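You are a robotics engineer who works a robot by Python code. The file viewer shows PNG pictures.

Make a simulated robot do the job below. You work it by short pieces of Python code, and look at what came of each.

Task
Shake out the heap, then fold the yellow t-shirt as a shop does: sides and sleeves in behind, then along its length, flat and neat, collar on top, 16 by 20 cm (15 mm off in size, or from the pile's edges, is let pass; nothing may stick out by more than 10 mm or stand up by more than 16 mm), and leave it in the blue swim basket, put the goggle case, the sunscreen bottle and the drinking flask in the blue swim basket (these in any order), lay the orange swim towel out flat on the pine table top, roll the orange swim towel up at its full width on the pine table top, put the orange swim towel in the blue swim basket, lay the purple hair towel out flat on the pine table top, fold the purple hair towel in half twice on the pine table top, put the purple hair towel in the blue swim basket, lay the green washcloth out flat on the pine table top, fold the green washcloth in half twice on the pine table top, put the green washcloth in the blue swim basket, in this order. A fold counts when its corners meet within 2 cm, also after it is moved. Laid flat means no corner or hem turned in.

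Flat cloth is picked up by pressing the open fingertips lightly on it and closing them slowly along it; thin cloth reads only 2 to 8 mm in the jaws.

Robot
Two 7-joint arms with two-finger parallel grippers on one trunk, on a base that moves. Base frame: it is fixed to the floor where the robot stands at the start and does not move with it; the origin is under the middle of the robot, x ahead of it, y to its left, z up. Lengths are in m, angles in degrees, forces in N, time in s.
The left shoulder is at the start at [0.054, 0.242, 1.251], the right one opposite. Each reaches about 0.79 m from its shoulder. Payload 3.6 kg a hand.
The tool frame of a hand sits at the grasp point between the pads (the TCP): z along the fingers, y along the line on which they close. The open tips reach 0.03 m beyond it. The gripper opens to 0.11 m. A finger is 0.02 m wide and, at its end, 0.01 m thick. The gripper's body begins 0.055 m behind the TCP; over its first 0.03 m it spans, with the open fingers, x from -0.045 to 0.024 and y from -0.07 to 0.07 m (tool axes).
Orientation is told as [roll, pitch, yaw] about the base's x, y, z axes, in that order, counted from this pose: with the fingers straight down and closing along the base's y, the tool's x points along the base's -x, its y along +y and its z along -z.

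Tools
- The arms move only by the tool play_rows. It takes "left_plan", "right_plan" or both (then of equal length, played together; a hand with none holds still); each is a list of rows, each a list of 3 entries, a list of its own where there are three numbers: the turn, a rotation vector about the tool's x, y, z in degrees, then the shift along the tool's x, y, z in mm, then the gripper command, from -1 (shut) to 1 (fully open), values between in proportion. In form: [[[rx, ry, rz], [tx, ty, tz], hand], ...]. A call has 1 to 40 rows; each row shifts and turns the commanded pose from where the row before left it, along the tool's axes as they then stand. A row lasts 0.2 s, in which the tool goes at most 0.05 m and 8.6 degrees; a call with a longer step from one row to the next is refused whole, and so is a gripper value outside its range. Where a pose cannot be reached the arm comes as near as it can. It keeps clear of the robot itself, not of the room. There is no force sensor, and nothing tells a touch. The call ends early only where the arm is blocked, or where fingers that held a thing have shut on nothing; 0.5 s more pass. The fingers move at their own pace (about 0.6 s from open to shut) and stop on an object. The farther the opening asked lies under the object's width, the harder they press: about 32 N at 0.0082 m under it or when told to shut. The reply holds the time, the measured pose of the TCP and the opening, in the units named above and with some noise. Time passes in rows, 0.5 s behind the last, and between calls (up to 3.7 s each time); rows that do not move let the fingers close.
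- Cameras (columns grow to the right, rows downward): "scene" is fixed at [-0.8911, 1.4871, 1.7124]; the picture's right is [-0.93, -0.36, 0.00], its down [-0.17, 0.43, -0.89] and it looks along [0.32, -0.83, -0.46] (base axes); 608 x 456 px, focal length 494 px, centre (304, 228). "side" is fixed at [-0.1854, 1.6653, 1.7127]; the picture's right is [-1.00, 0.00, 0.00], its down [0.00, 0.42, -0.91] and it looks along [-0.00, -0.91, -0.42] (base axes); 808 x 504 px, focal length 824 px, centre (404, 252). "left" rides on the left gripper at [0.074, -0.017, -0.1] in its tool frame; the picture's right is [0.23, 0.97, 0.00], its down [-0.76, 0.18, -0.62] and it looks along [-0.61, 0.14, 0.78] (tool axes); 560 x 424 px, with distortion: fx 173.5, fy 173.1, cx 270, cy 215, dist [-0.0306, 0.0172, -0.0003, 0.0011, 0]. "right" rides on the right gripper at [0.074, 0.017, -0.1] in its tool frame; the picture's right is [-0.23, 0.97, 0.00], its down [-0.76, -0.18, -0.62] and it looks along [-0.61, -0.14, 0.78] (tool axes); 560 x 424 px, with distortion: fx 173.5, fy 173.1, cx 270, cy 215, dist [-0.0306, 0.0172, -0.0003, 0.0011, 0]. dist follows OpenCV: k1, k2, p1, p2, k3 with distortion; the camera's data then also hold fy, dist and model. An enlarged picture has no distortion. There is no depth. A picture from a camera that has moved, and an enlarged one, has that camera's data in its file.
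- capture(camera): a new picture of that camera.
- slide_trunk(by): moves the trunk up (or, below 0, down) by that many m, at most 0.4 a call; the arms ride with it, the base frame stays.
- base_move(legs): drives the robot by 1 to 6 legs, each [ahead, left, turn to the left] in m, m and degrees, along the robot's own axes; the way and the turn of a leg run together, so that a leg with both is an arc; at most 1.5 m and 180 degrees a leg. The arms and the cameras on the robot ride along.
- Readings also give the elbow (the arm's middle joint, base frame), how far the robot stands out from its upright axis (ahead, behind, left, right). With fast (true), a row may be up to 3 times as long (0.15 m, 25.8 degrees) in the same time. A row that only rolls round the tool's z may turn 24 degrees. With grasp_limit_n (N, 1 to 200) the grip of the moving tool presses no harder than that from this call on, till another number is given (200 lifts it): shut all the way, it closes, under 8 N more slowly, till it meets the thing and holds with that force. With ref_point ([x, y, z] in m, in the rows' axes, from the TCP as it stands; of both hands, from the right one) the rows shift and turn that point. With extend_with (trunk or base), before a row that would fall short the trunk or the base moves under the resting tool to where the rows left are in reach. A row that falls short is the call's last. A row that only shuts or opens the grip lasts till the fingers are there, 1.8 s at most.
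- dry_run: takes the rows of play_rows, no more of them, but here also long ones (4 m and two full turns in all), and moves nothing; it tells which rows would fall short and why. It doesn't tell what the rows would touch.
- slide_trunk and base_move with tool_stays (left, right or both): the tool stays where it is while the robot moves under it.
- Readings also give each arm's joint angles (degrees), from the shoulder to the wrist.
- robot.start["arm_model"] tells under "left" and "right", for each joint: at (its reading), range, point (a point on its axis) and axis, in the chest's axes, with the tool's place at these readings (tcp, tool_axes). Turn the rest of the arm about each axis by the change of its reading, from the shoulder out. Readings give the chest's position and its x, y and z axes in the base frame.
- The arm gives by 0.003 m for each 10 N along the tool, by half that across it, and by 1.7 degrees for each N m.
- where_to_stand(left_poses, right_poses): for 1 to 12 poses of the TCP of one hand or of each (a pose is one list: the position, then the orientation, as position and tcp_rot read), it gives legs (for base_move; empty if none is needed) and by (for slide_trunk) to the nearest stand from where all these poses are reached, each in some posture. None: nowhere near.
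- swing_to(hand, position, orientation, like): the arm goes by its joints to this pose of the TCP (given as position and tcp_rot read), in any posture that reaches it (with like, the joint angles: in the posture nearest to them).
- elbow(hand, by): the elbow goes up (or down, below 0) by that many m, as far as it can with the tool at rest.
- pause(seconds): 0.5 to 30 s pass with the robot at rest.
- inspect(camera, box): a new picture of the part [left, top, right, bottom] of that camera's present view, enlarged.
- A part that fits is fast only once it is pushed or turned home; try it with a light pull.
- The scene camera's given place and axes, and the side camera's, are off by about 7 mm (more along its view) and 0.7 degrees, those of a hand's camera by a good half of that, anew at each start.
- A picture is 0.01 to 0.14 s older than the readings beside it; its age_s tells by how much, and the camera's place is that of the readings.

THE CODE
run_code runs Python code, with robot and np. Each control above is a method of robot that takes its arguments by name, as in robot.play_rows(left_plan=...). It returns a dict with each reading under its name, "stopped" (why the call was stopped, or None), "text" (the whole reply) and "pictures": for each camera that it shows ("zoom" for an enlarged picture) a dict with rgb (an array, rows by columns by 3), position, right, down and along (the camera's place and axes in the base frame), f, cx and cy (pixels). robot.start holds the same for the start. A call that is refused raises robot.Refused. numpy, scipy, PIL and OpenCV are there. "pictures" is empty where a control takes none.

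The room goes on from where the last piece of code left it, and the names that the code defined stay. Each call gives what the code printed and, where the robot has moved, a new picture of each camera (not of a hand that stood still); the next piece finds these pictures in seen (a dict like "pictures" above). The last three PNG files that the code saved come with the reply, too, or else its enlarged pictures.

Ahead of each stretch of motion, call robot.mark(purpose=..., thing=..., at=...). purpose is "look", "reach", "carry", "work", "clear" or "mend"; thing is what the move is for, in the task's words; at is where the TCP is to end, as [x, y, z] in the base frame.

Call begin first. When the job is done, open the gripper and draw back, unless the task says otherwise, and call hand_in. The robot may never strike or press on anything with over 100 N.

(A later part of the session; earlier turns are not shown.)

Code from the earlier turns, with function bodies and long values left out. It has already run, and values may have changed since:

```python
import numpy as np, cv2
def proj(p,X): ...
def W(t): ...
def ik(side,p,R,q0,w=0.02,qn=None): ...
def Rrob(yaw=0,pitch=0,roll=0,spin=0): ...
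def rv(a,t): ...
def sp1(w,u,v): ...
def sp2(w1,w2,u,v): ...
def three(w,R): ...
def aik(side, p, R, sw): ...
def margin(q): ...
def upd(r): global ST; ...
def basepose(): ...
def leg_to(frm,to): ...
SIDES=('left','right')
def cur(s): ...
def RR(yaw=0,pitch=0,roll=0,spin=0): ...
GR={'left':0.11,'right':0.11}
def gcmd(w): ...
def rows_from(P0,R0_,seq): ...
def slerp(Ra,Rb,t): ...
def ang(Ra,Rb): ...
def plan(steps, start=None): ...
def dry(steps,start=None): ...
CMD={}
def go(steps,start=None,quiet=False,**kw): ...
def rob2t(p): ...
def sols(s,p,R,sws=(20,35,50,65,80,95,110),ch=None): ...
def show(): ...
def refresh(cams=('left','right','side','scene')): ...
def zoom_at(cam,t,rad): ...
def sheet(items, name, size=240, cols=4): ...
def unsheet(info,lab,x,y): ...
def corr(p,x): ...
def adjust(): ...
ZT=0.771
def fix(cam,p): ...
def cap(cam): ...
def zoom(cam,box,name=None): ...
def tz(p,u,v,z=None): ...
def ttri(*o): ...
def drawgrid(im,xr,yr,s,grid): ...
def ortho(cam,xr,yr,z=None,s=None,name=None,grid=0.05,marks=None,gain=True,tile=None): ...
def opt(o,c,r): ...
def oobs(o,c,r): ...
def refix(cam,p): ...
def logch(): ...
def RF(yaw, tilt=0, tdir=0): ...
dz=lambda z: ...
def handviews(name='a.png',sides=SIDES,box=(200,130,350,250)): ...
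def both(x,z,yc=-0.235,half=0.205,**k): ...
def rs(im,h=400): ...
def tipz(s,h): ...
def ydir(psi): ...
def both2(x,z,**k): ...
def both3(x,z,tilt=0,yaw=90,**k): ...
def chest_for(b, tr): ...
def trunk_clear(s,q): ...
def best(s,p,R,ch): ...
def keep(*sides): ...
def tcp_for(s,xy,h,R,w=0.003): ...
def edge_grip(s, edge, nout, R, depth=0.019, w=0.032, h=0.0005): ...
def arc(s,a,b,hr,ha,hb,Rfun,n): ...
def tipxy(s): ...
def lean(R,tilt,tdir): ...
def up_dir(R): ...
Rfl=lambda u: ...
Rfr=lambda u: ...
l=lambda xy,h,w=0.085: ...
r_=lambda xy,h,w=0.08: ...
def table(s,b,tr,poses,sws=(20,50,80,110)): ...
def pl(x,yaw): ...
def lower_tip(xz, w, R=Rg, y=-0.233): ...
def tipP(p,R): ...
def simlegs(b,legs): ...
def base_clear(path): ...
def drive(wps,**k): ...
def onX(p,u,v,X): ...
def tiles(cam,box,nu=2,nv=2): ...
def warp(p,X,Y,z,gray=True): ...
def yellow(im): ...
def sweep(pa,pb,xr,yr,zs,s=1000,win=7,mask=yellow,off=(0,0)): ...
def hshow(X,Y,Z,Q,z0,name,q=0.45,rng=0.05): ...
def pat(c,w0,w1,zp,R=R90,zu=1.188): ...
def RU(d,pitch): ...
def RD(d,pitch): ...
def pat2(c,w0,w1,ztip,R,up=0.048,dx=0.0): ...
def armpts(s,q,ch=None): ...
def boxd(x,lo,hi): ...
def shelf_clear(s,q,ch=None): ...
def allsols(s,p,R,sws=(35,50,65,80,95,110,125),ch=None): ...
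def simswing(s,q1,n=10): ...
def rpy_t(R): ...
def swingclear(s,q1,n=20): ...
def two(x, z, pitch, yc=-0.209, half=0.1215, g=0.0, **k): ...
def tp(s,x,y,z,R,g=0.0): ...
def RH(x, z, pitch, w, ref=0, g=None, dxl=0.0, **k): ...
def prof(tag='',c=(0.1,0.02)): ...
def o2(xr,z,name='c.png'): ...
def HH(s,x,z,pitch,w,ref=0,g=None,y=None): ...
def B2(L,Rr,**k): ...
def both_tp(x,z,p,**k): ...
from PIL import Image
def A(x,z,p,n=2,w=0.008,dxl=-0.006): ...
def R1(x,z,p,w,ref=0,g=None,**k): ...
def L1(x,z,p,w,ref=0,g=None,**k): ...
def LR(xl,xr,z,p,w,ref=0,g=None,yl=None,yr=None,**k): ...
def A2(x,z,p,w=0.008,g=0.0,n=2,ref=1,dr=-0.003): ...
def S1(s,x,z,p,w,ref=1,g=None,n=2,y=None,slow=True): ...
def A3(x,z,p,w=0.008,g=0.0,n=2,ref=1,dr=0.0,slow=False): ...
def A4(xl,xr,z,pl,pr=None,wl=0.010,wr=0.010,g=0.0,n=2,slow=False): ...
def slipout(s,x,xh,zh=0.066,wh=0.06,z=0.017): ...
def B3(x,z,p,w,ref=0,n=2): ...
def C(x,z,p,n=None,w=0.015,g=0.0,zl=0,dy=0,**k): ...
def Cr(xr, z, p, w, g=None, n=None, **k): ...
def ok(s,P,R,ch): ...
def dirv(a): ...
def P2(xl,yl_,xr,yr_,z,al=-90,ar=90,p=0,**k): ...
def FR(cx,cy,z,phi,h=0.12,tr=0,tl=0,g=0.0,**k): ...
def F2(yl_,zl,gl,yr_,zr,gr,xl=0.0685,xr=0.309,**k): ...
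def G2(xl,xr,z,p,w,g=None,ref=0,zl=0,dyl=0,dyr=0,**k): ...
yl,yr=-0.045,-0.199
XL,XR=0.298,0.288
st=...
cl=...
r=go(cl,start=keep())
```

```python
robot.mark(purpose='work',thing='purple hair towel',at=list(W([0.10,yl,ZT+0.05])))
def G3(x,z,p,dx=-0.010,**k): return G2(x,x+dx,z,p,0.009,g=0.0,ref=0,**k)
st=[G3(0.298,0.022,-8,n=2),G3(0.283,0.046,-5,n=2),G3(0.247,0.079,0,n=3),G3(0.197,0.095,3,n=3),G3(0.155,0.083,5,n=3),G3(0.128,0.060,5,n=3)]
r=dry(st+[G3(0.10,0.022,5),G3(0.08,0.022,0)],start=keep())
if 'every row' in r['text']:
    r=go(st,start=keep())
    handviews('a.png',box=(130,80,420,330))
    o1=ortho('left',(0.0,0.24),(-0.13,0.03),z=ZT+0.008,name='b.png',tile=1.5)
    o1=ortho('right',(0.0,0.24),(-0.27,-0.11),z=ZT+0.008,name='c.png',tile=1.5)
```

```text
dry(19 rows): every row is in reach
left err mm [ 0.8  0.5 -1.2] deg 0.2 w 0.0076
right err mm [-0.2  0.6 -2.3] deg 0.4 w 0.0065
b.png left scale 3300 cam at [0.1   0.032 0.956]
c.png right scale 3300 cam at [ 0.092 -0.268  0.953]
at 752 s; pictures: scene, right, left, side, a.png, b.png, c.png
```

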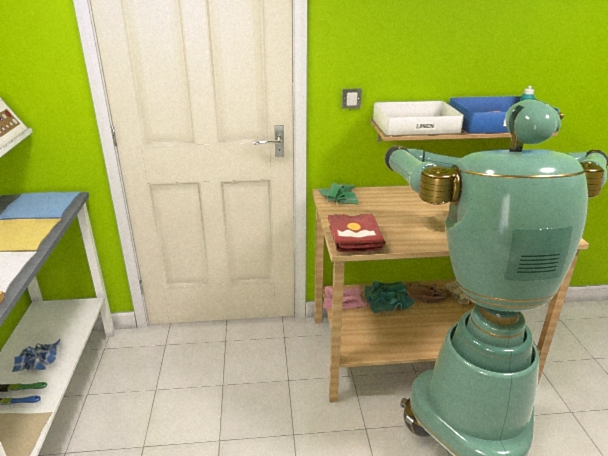

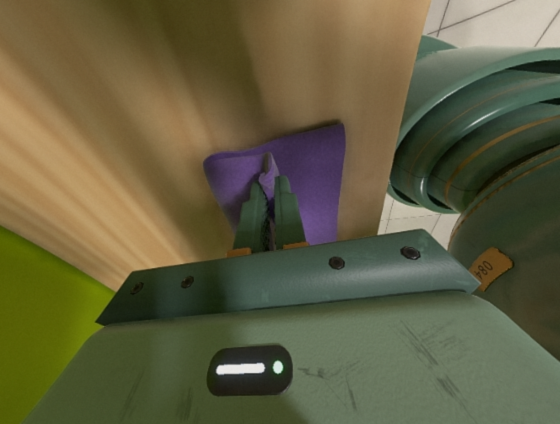

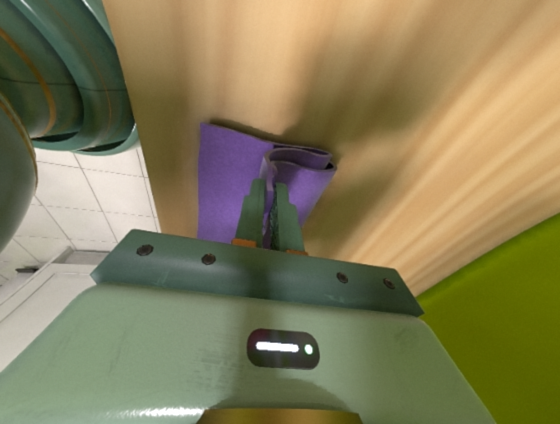

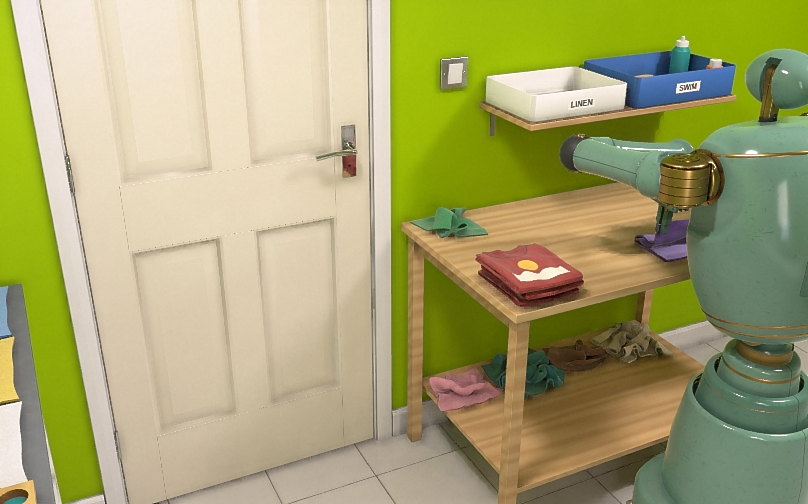

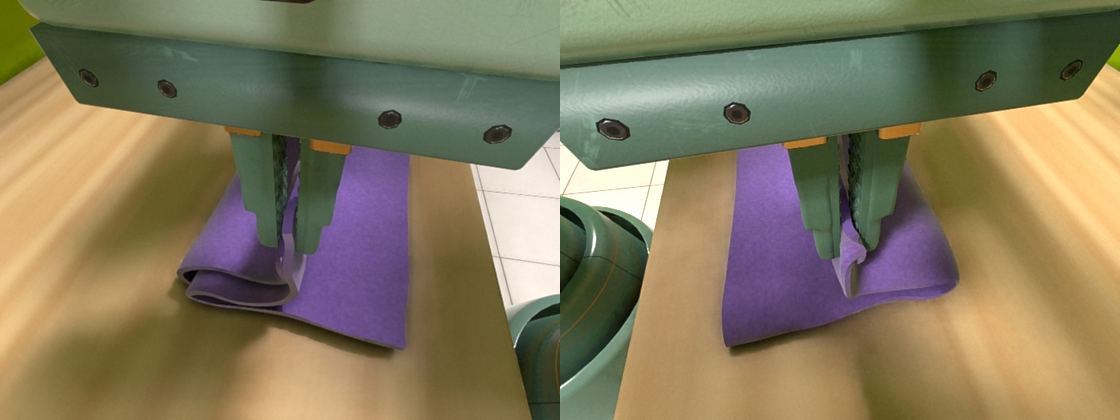

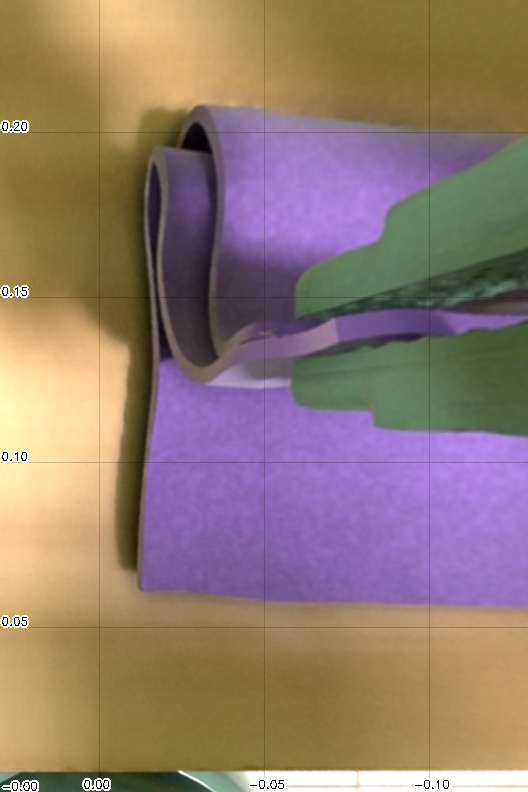

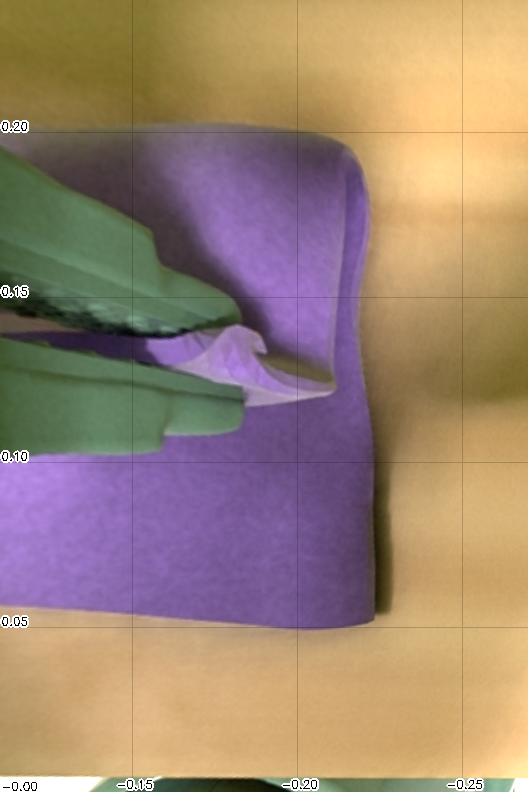

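```python
st=[G3(0.108,0.038,3,dx=-0.009,dyl=0.005,dyr=0.005,n=3),G3(0.098,0.021,0,dx=-0.009,dyl=0.008,dyr=0.008,n=3)]
r=go(st,start=keep())
handviews('a.png',box=(200,130,350,250))
o1=ortho('left',(0.02,0.24),(-0.13,0.03),z=ZT+0.012,name='b.png',tile=1.5)
o1=ortho('right',(0.02,0.24),(-0.27,-0.11),z=ZT+0.012,name='c.png',tile=1.5)
```

```text
left err mm [ 0.2  0.7 -1.4] deg 0.4 w 0.0076
right err mm [-0.   0.3 -1.2] deg 0.5 w 0.0068
b.png left scale 3600 cam at [0.081 0.041 0.919]
c.png right scale 3600 cam at [ 0.074 -0.26   0.917]
at 754 s; pictures: scene, right, left, side, a.png, b.png, c.png
```

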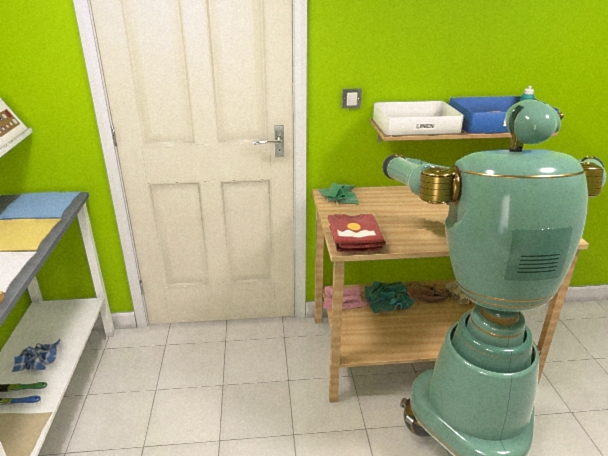

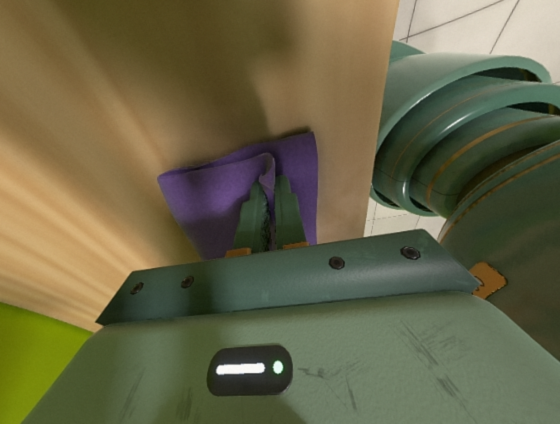

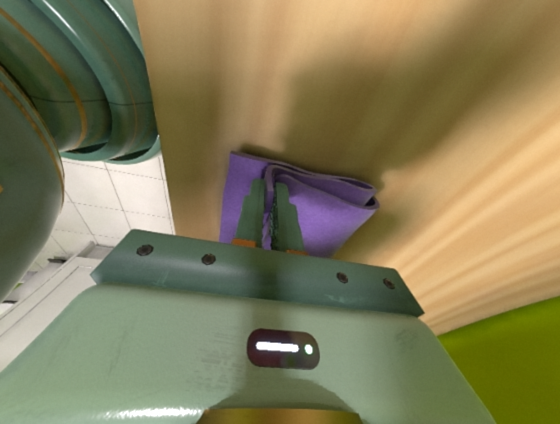

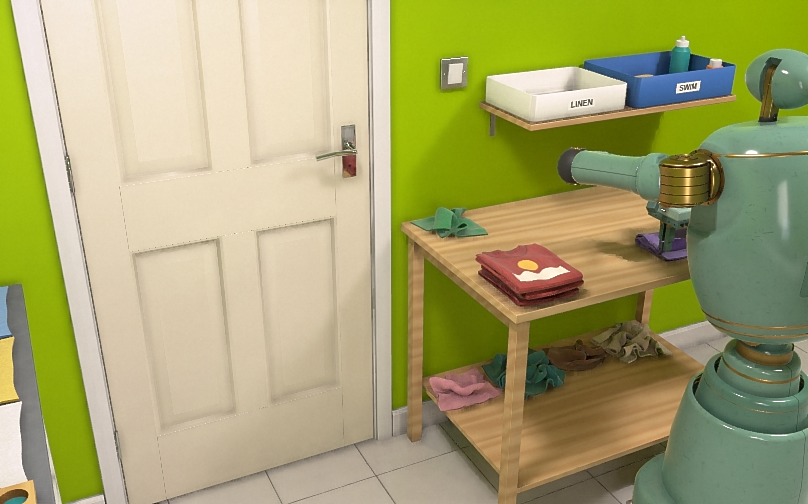

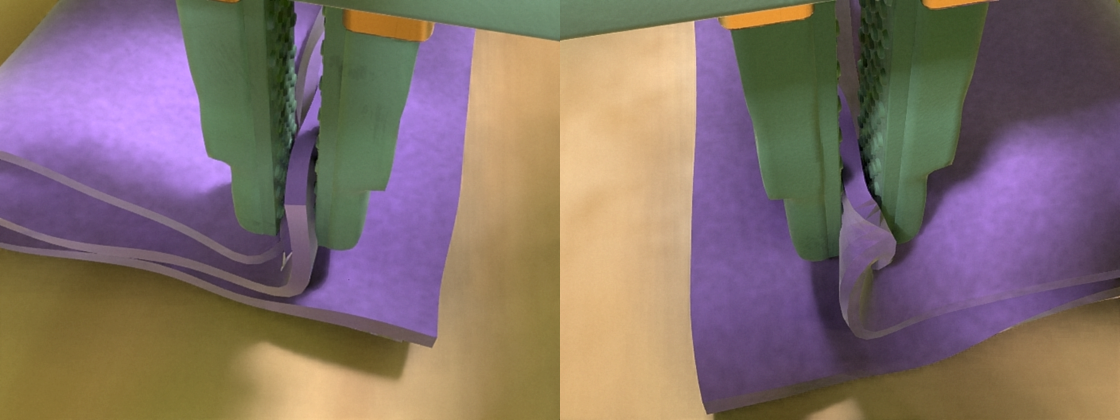

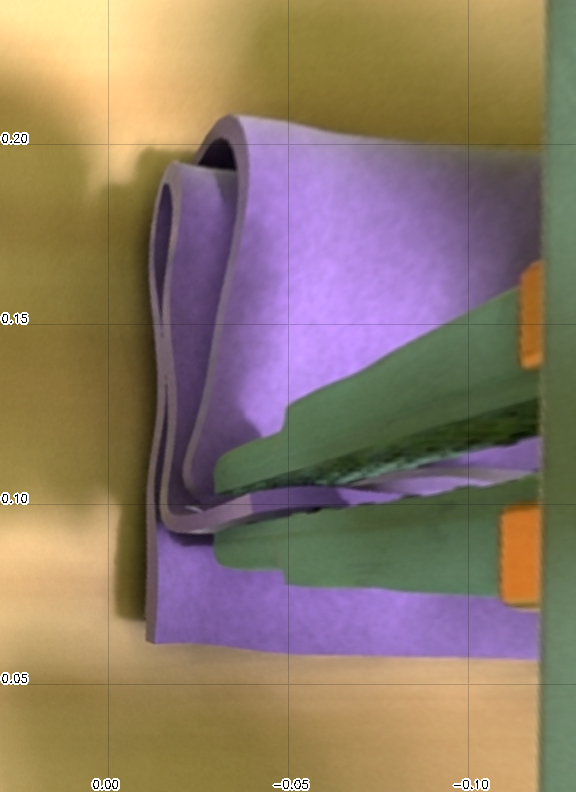

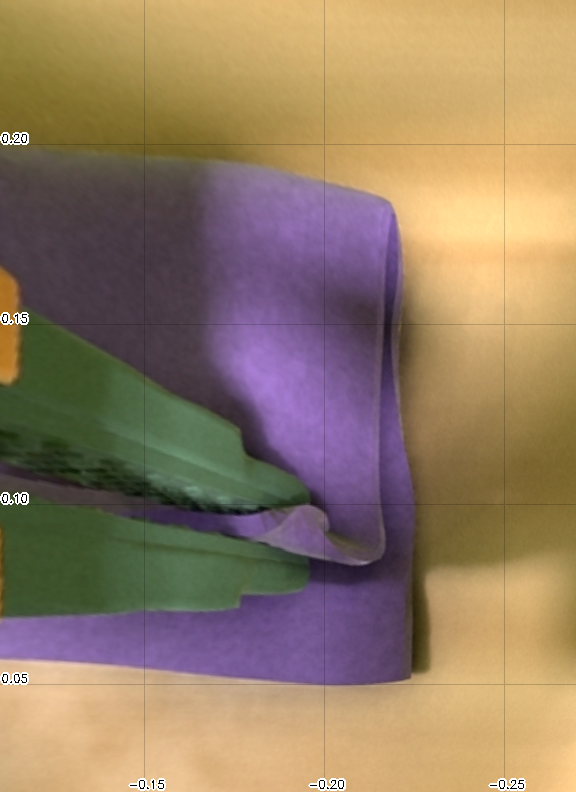

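```python
def G4(xl,xr,z,w,g=None,**k): return G2(xl,xr,z,0,w,g=g,ref=1,dyl=0.009,dyr=0.008,**k)
r=go([G4(0.100,0.092,0.020,0.007,g=0.0,n=1)],start=keep())
GR['left']=0.0075;GR['right']=0.0068
robot.mark(purpose='clear',thing='purple hair towel',at=list(W([0.073,yl,ZT+0.05])))
r=go([G4(0.100,0.092,0.020,0.056,n=7,slow=True),G4(0.100,0.092,0.020,0.056,n=1)],start=keep())
handviews('a.png',box=(200,130,350,250))
o1=ortho('left',(0.02,0.24),(-0.13,0.03),z=ZT+0.012,name='b.png',tile=1.5)
o1=ortho('right',(0.02,0.24),(-0.27,-0.11),z=ZT+0.012,name='c.png',tile=1.5)
```

```text
left err mm [ 0.4  0.6 -1.5] deg 0.5 w 0.0076
right err mm [ 0.   0.8 -0.8] deg 0.5 w 0.0068
left err mm [ 0.3  1.  -1.3] deg 0.2 w 0.0562
right err mm [ 0.1  0.4 -2. ] deg 0.4 w 0.0562
b.png left scale 3600 cam at [0.055 0.041 0.918]
c.png right scale 3600 cam at [ 0.049 -0.261  0.915]
at 756 s; pictures: scene, right, left, side, a.png, b.png, c.png
```

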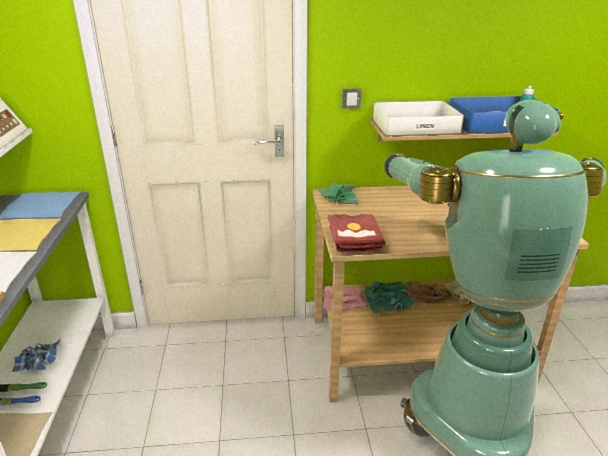

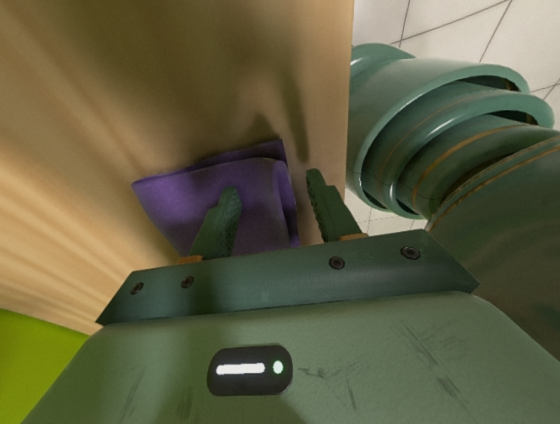

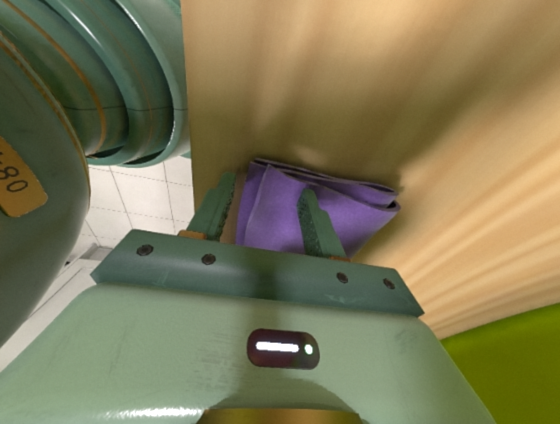

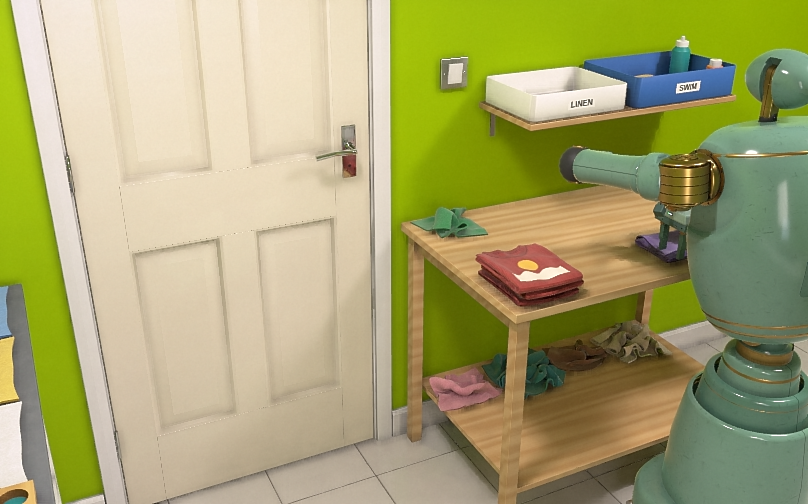

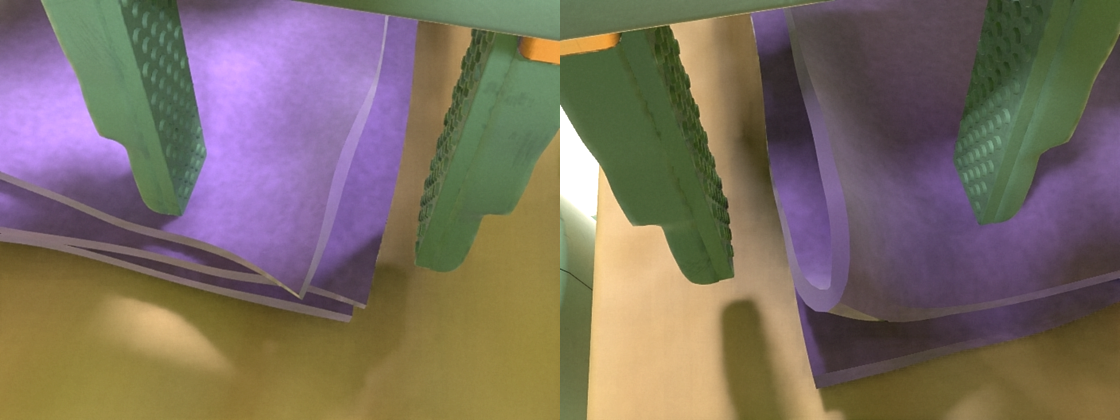

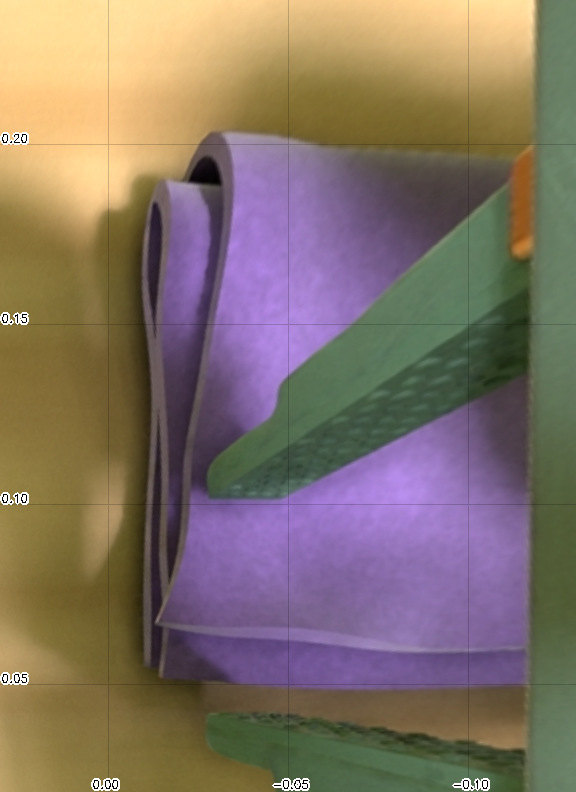

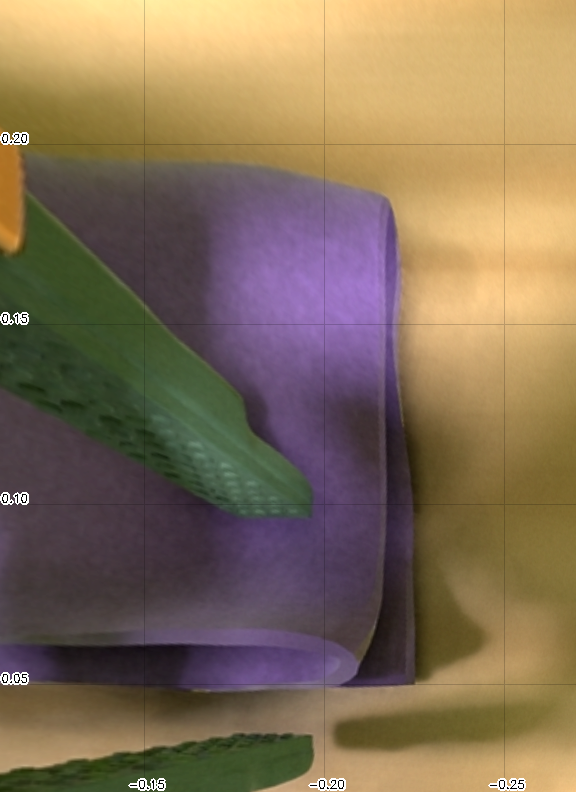

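```python
r=go([G4(0.100,0.092,0.052,0.056,n=3)],start=keep())
handviews('a.png',box=(170,110,380,270))
z=zoom('side',(620,205,710,275),'b.png')
o1=ortho('left',(0.02,0.24),(-0.13,0.03),z=ZT+0.012,tile=1.5)
o2_=ortho('right',(0.02,0.24),(-0.27,-0.11),z=ZT+0.012,tile=1.5)
Image.fromarray(np.concatenate([drawgrid(o['im'].copy(),o['xr'],o['yr'],o['s'],0.05) for o in (o1,o2_)],1)).save('c.png')
```

```text
left err mm [ 0.8  0.6 -0.8] deg 0.3 w 0.0558
right err mm [ 0.4  0.5 -2. ] deg 0.4 w 0.0562
None left scale 3600 cam at [0.055 0.041 0.951]
None right scale 3600 cam at [ 0.05  -0.261  0.947]
at 757 s; pictures: scene, right, left, side, a.png, b.png, c.png
```

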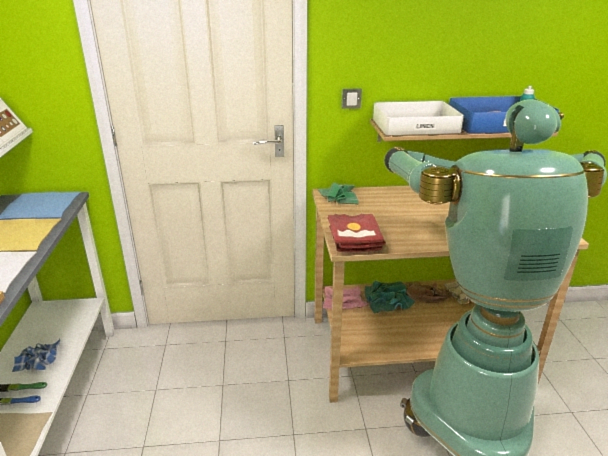

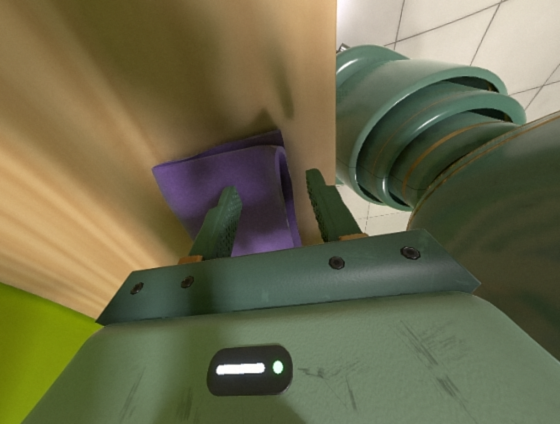

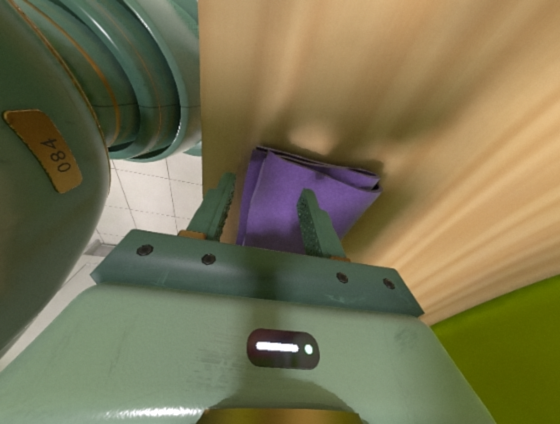

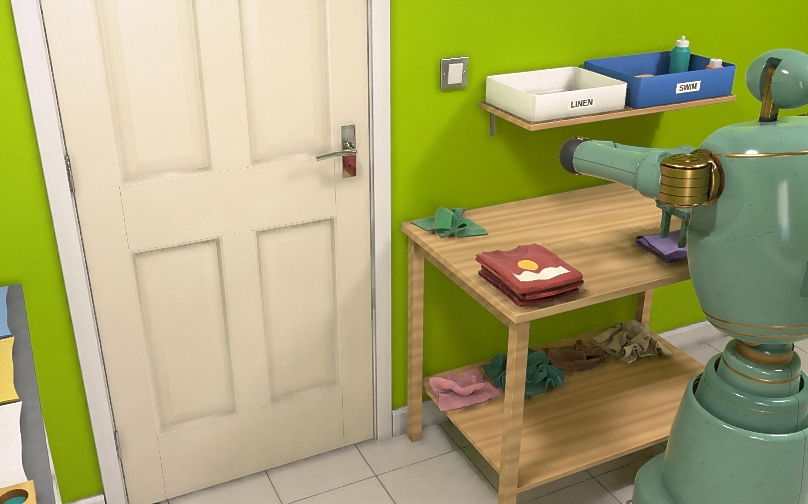

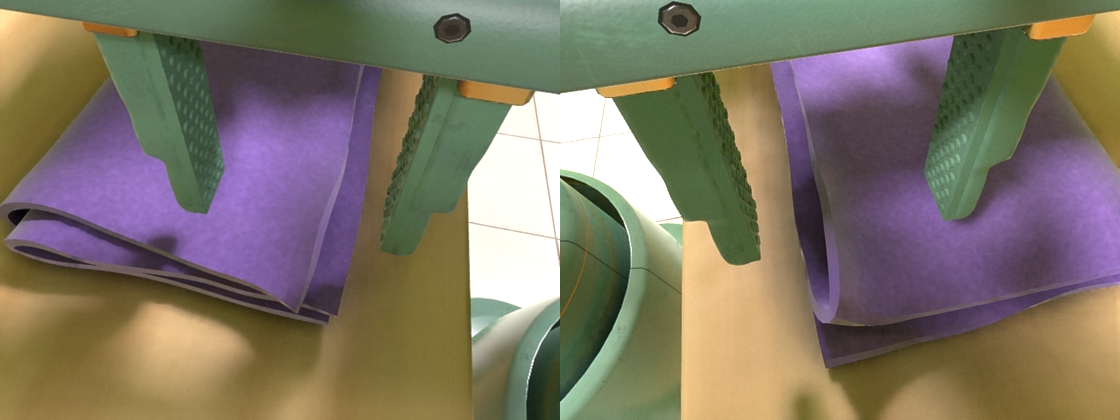

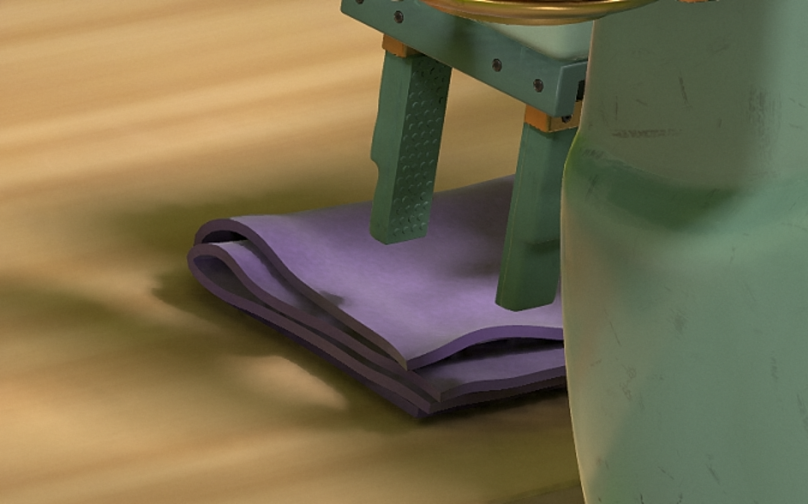

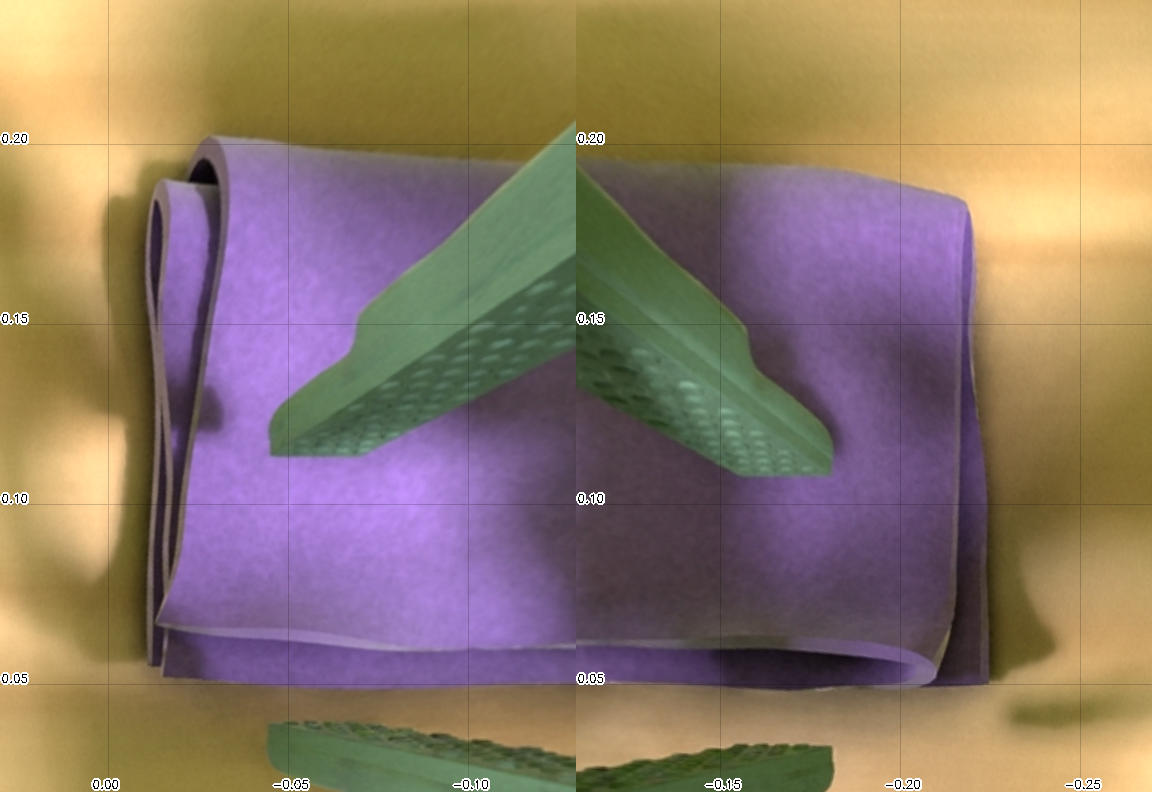

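```python
pc=proj(cap('left'),W(np.array([[0.06,-0.015,ZT+0.012]])))[0];print(pc)
ZL=zoom('left',(pc[0]-24,pc[1]-18,pc[0]+24,pc[1]+18),'a.png')
pc=proj(cap('side'),W(np.array([[0.06,-0.015,ZT+0.012]])))[0];print(pc)
ZS=zoom('side',(pc[0]-32,pc[1]-20,pc[0]+32,pc[1]+20),'b.png')
```

```text
[261.1047 150.5963]
[668.2477 259.5848]
at 757 s; pictures: a.png, b.png
```

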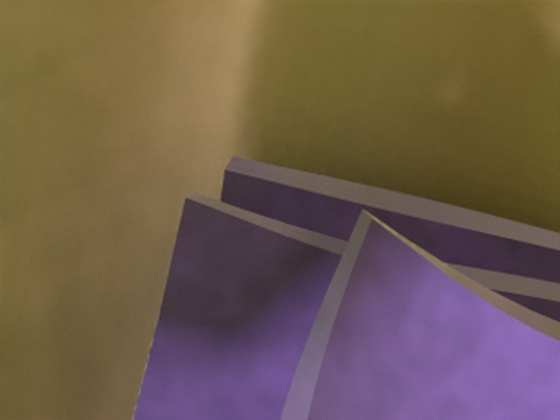

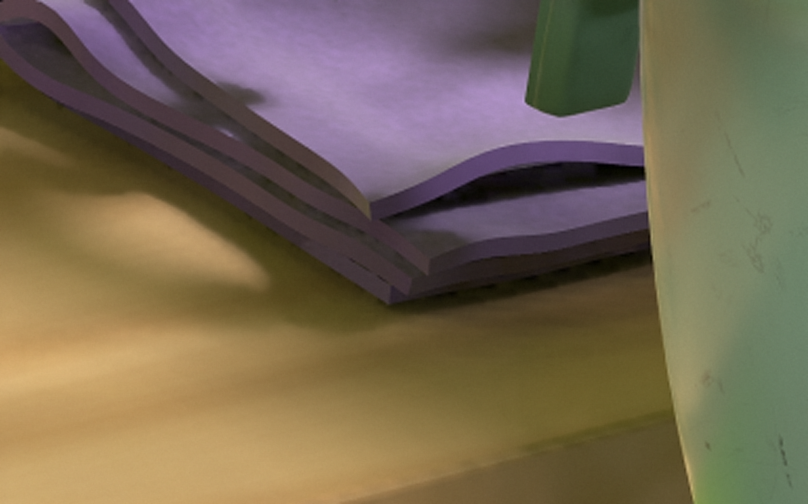

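```python
pts={'4':((366,214),(370,211)),'3':((189,200),(429,266)),'2':((232,163),(410,284))}
Q={}
for k,(a,b) in pts.items():
    X,e=ttri((ZL,*a),(ZS,*b));Q[k]=X;print(k,X.round(4),np.round(e,4))
# side ray only for the bottom one
for z in (0.002,0.004,0.006): print(z,tz(ZS,389,296,ZT+z).round(4))
for k,(a,b) in pts.items(): print(k,[tz(ZS,*b,ZT+z).round(4) for z in (0.006,0.010,0.014,0.018)])
```

```text
4 [ 0.0664 -0.0096  0.7926] [0.0004 0.0004]
3 [ 0.0525 -0.0143  0.7849] [0.0003 0.0003]
2 [ 0.0553 -0.0124  0.7799] [0.0001 0.0001]
0.002 [ 0.0634 -0.0151  0.773 ]
0.004 [ 0.0603 -0.0119  0.775 ]
0.006 [ 0.0572 -0.0087  0.777 ]
4 [array([ 0.0914, -0.0344,  0.777 ]), array([ 0.085, -0.028,  0.781]), array([ 0.0786, -0.0215,  0.785 ]), array([ 0.0723, -0.0151,  0.789 ])]
3 [array([ 0.0649, -0.0266,  0.777 ]), array([ 0.0586, -0.0202,  0.781 ]), array([ 0.0524, -0.0138,  0.785 ]), array([ 0.0461, -0.0074,  0.789 ])]
2 [array([ 0.0598, -0.0168,  0.777 ]), array([ 0.0536, -0.0104,  0.781 ]), array([ 0.0473, -0.0041,  0.785 ]), array([0.0411, 0.0023, 0.789 ])]
at 757 s; pictures: none, as the robot has not moved
```

```python
yl,yr=-0.031,-0.194
for bx in (-0.40,-0.44,-0.48):
  for cz in (1.11,1.2):
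    ch=chest_for((bx,-0.113,0),cz)
    for s,y in (('left',yl),('right',yr)):
        out=[]
        for x,z,p in ((0.07,0.052,0),(0.065,0.0125,0),(-0.01,0.0125,10),(-0.03,0.01,55),(0.0,0.005,55),(0.01,0.02,30),(0.02,0.16,40)):
            P,R,_=HH(s,x,z,p,0.05,y=y)
            q=ok(s,P,R,ch);out.append(None if q is None else (q[0],round(q[1]),q[2]))
        print(bx,cz,s,out)
```

```text
-0.4 1.11 left [(95, 38, np.float64(0.154)), (80, 39, np.float64(0.148)), (80, 16, np.float64(0.126)), (65, 6, np.float64(-0.006)), (35, 9, np.float64(0.019)), (35, 9, np.float64(0.065)), None]
-0.4 1.11 right [(95, 38, np.float64(0.154)), (80, 39, np.float64(0.148)), (80, 17, np.float64(0.13)), (95, 3, np.float64(-0.006)), (35, 10, np.float64(0.02)), (35, 10, np.float64(0.064)), None]
-0.4 1.2 left [(80, 46, np.float64(0.141)), (80, 45, np.float64(0.136)), (50, 31, np.float64(0.098)), (65, 24, np.float64(0.025)), (35, 28, np.float64(0.036)), (35, 24, np.float64(0.065)), (35, 8, np.float64(0.064))]
-0.4 1.2 right [(95, 46, np.float64(0.146)), (80, 45, np.float64(0.136)), (50, 32, np.float64(0.098)), (95, 25, np.float64(0.022)), (35, 29, np.float64(0.033)), (35, 25, np.float64(0.064)), (35, 9, np.float64(0.065))]
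-0.44 1.11 left [(95, 48, np.float64(0.151)), (95, 47, np.float64(0.15)), (80, 24, np.float64(0.15)), (35, 9, np.float64(0.027)), (35, 13, np.float64(0.051)), (35, 15, np.float64(0.07)), (95, 6, np.float64(0.071))]
-0.44 1.11 right [(95, 47, np.float64(0.15)), (95, 47, np.float64(0.15)), (80, 24, np.float64(0.149)), (35, 10, np.float64(0.025)), (35, 14, np.float64(0.053)), (35, 16, np.float64(0.07)), (95, 6, np.float64(0.071))]
-0.44 1.2 left [(95, 43, np.float64(0.142)), (95, 42, np.float64(0.139)), (65, 39, np.float64(0.124)), (35, 28, np.float64(0.043)), (35, 32, np.float64(0.059)), (35, 31, np.float64(0.067)), (35, 15, np.float64(0.072))]
-0.44 1.2 right [(80, 42, np.float64(0.136)), (80, 41, np.float64(0.131)), (65, 39, np.float64(0.124)), (35, 29, np.float64(0.038)), (35, 33, np.float64(0.057)), (35, 32, np.float64(0.067)), (35, 16, np.float64(0.07))]
-0.48 1.11 left [(95, 44, np.float64(0.145)), (95, 44, np.float64(0.145)), (80, 32, np.float64(0.15)), (35, 13, np.float64(0.058)), (35, 18, np.float64(0.065)), (35, 23, np.float64(0.077)), (95, 14, np.float64(0.115))]
-0.48 1.11 right [(95, 44, np.float64(0.145)), (95, 44, np.float64(0.145)), (80, 32, np.float64(0.149)), (35, 14, np.float64(0.056)), (35, 19, np.float64(0.065)), (35, 23, np.float64(0.075)), (80, 14, np.float64(0.115))]
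-0.48 1.2 left [(95, 38, np.float64(0.134)), (95, 37, np.float64(0.131)), (80, 47, np.float64(0.138)), (35, 32, np.float64(0.061)), (35, 37, np.float64(0.06)), (50, 39, np.float64(0.099)), (35, 23, np.float64(0.077))]
-0.48 1.2 right [(95, 38, np.float64(0.134)), (80, 36, np.float64(0.125)), (80, 47, np.float64(0.138)), (35, 33, np.float64(0.06)), (35, 38, np.float64(0.06)), (50, 39, np.float64(0.097)), (35, 23, np.float64(0.075))]
at 757 s; pictures: none, as the robot has not moved
```

```python
robot.mark(purpose='reach',thing='purple hair towel',at=list(W([0.06,yl,ZT+0.045])))
r=drive([[-0.475,-0.113,0]],tool_stays='both')
r=upd(robot.slide_trunk(by=0.09,tool_stays='both'));show()
for s in SIDES: CMD[s]=cur(s)
o1=ortho('left',(-0.03,0.22),(-0.13,0.03),z=ZT+0.012,tile=1.5)
o2_=ortho('right',(-0.03,0.22),(-0.27,-0.11),z=ZT+0.012,tile=1.5)
Image.fromarray(np.concatenate([drawgrid(o['im'].copy(),o['xr'],o['yr'],o['s'],0.05) for o in (o1,o2_)],1)).save('c.png')
z=zoom('side',(620,205,730,285),'b.png')
```

```text
clearance 0.04
t 762.5 base [-0.4669 -0.1103 -0.05  ] chest [-0.3905 -0.112   1.1113] pitch 13.0 [-0.224, 0.539]
left [ 0.0764 -0.0342  0.8548] z [ 0.   -0.01 -1.  ] y [1. 0. 0.] w 0.0558 q [  95.   21.  -90.   86.  116. -104.    8.] elb [-0.07  0.21  1.07]
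right [ 0.069  -0.1894  0.8488] z [ 0.01 -0.   -1.  ] y [-1.   -0.   -0.01] w 0.0562 q [  94.   22.  -89.   88.  114. -105.    9.] elb [-0.07 -0.44  1.06]
t 764.6 base [-0.4668 -0.1104 -0.05  ] chest [-0.4218 -0.1122  1.1995] pitch 7.9 [-0.314, 0.449]
left [ 0.0763 -0.0346  0.8539] z [ 0.   -0.01 -1.  ] y [1. 0. 0.] w 0.0558 q [ 81.  15. -92.  69. 105. -94.  -6.] elb [-0.11  0.18  1.11]
right [ 0.0689 -0.1895  0.8483] z [ 0.01 -0.   -1.  ] y [-1.   -0.01 -0.01] w 0.0562 q [ 79.  16. -90.  71. 103. -95.  -5.] elb [-0.11 -0.41  1.1 ]
None left scale 3200 cam at [0.059 0.042 0.949]
None right scale 3200 cam at [ 0.054 -0.26   0.946]
at 765 s; pictures: scene, right, side, c.png, b.png
```

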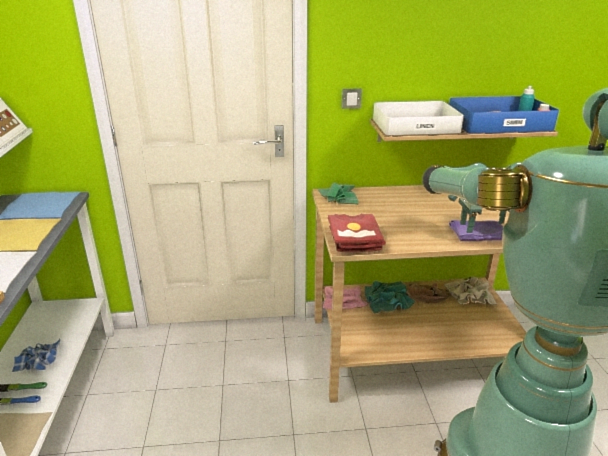

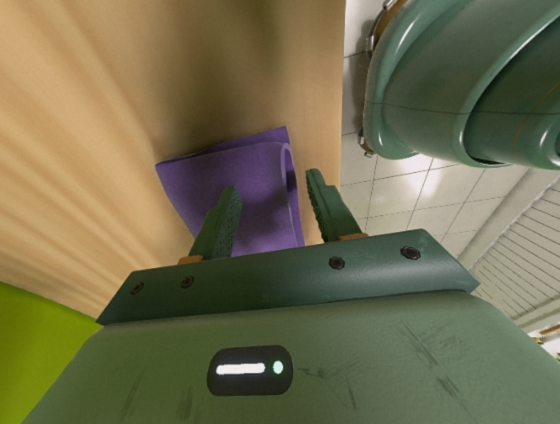

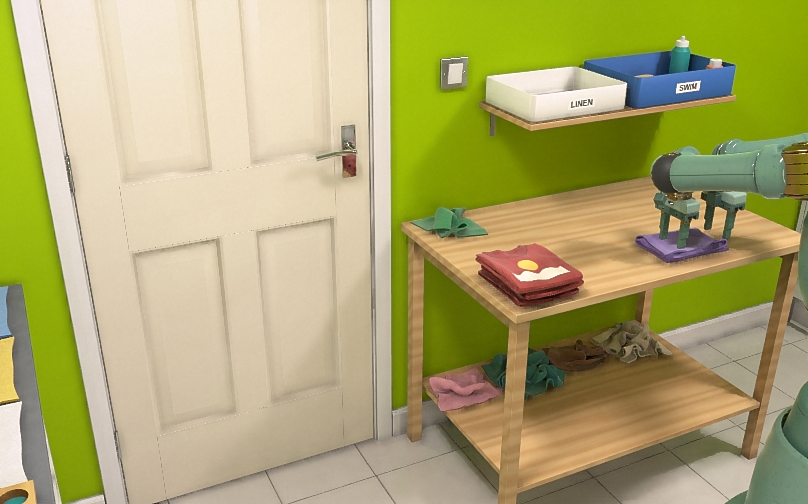

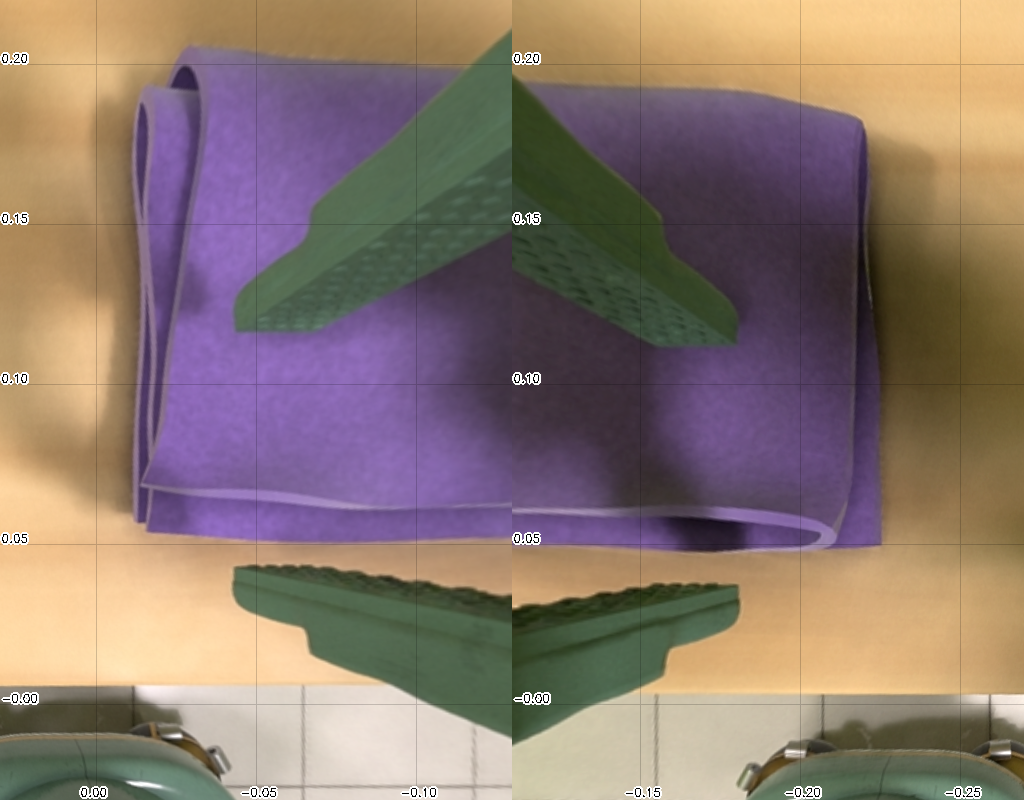

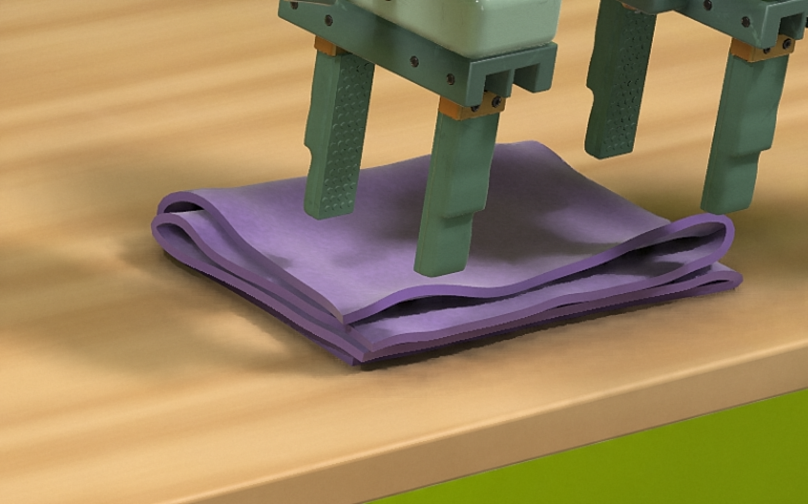

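```python
yl,yr=-0.028,-0.198
robot.mark(purpose='work',thing='purple hair towel',at=list(W([0.003,yl,ZT+0.043])))
st=[G2(0.080,0.071,0.034,0,0.015,n=3),G2(0.080,0.071,0.0125,0,0.015,n=4),G2(0.080,0.071,0.0125,0,0.015,n=2),G2(0.070,0.062,0.0125,0,0.015,n=2),G2(0.012,0.006,0.0125,0,0.015,n=6),G2(0.003,-0.003,0.0125,0,0.015,n=2)]
r=dry(st)
if 'every row' in r['text']:
    r=go(st)
    handviews('a.png',box=(170,110,380,270))
    z=zoom('side',(630,215,740,295),'b.png')
```

```text
dry(19 rows): every row is in reach
left err mm [ 0.1 -0.1  1.7] deg 0.4 w 0.0155
right err mm [0.5 0.5 1.7] deg 0.1 w 0.0148
at 769 s; pictures: scene, right, left, side, a.png, b.png
```

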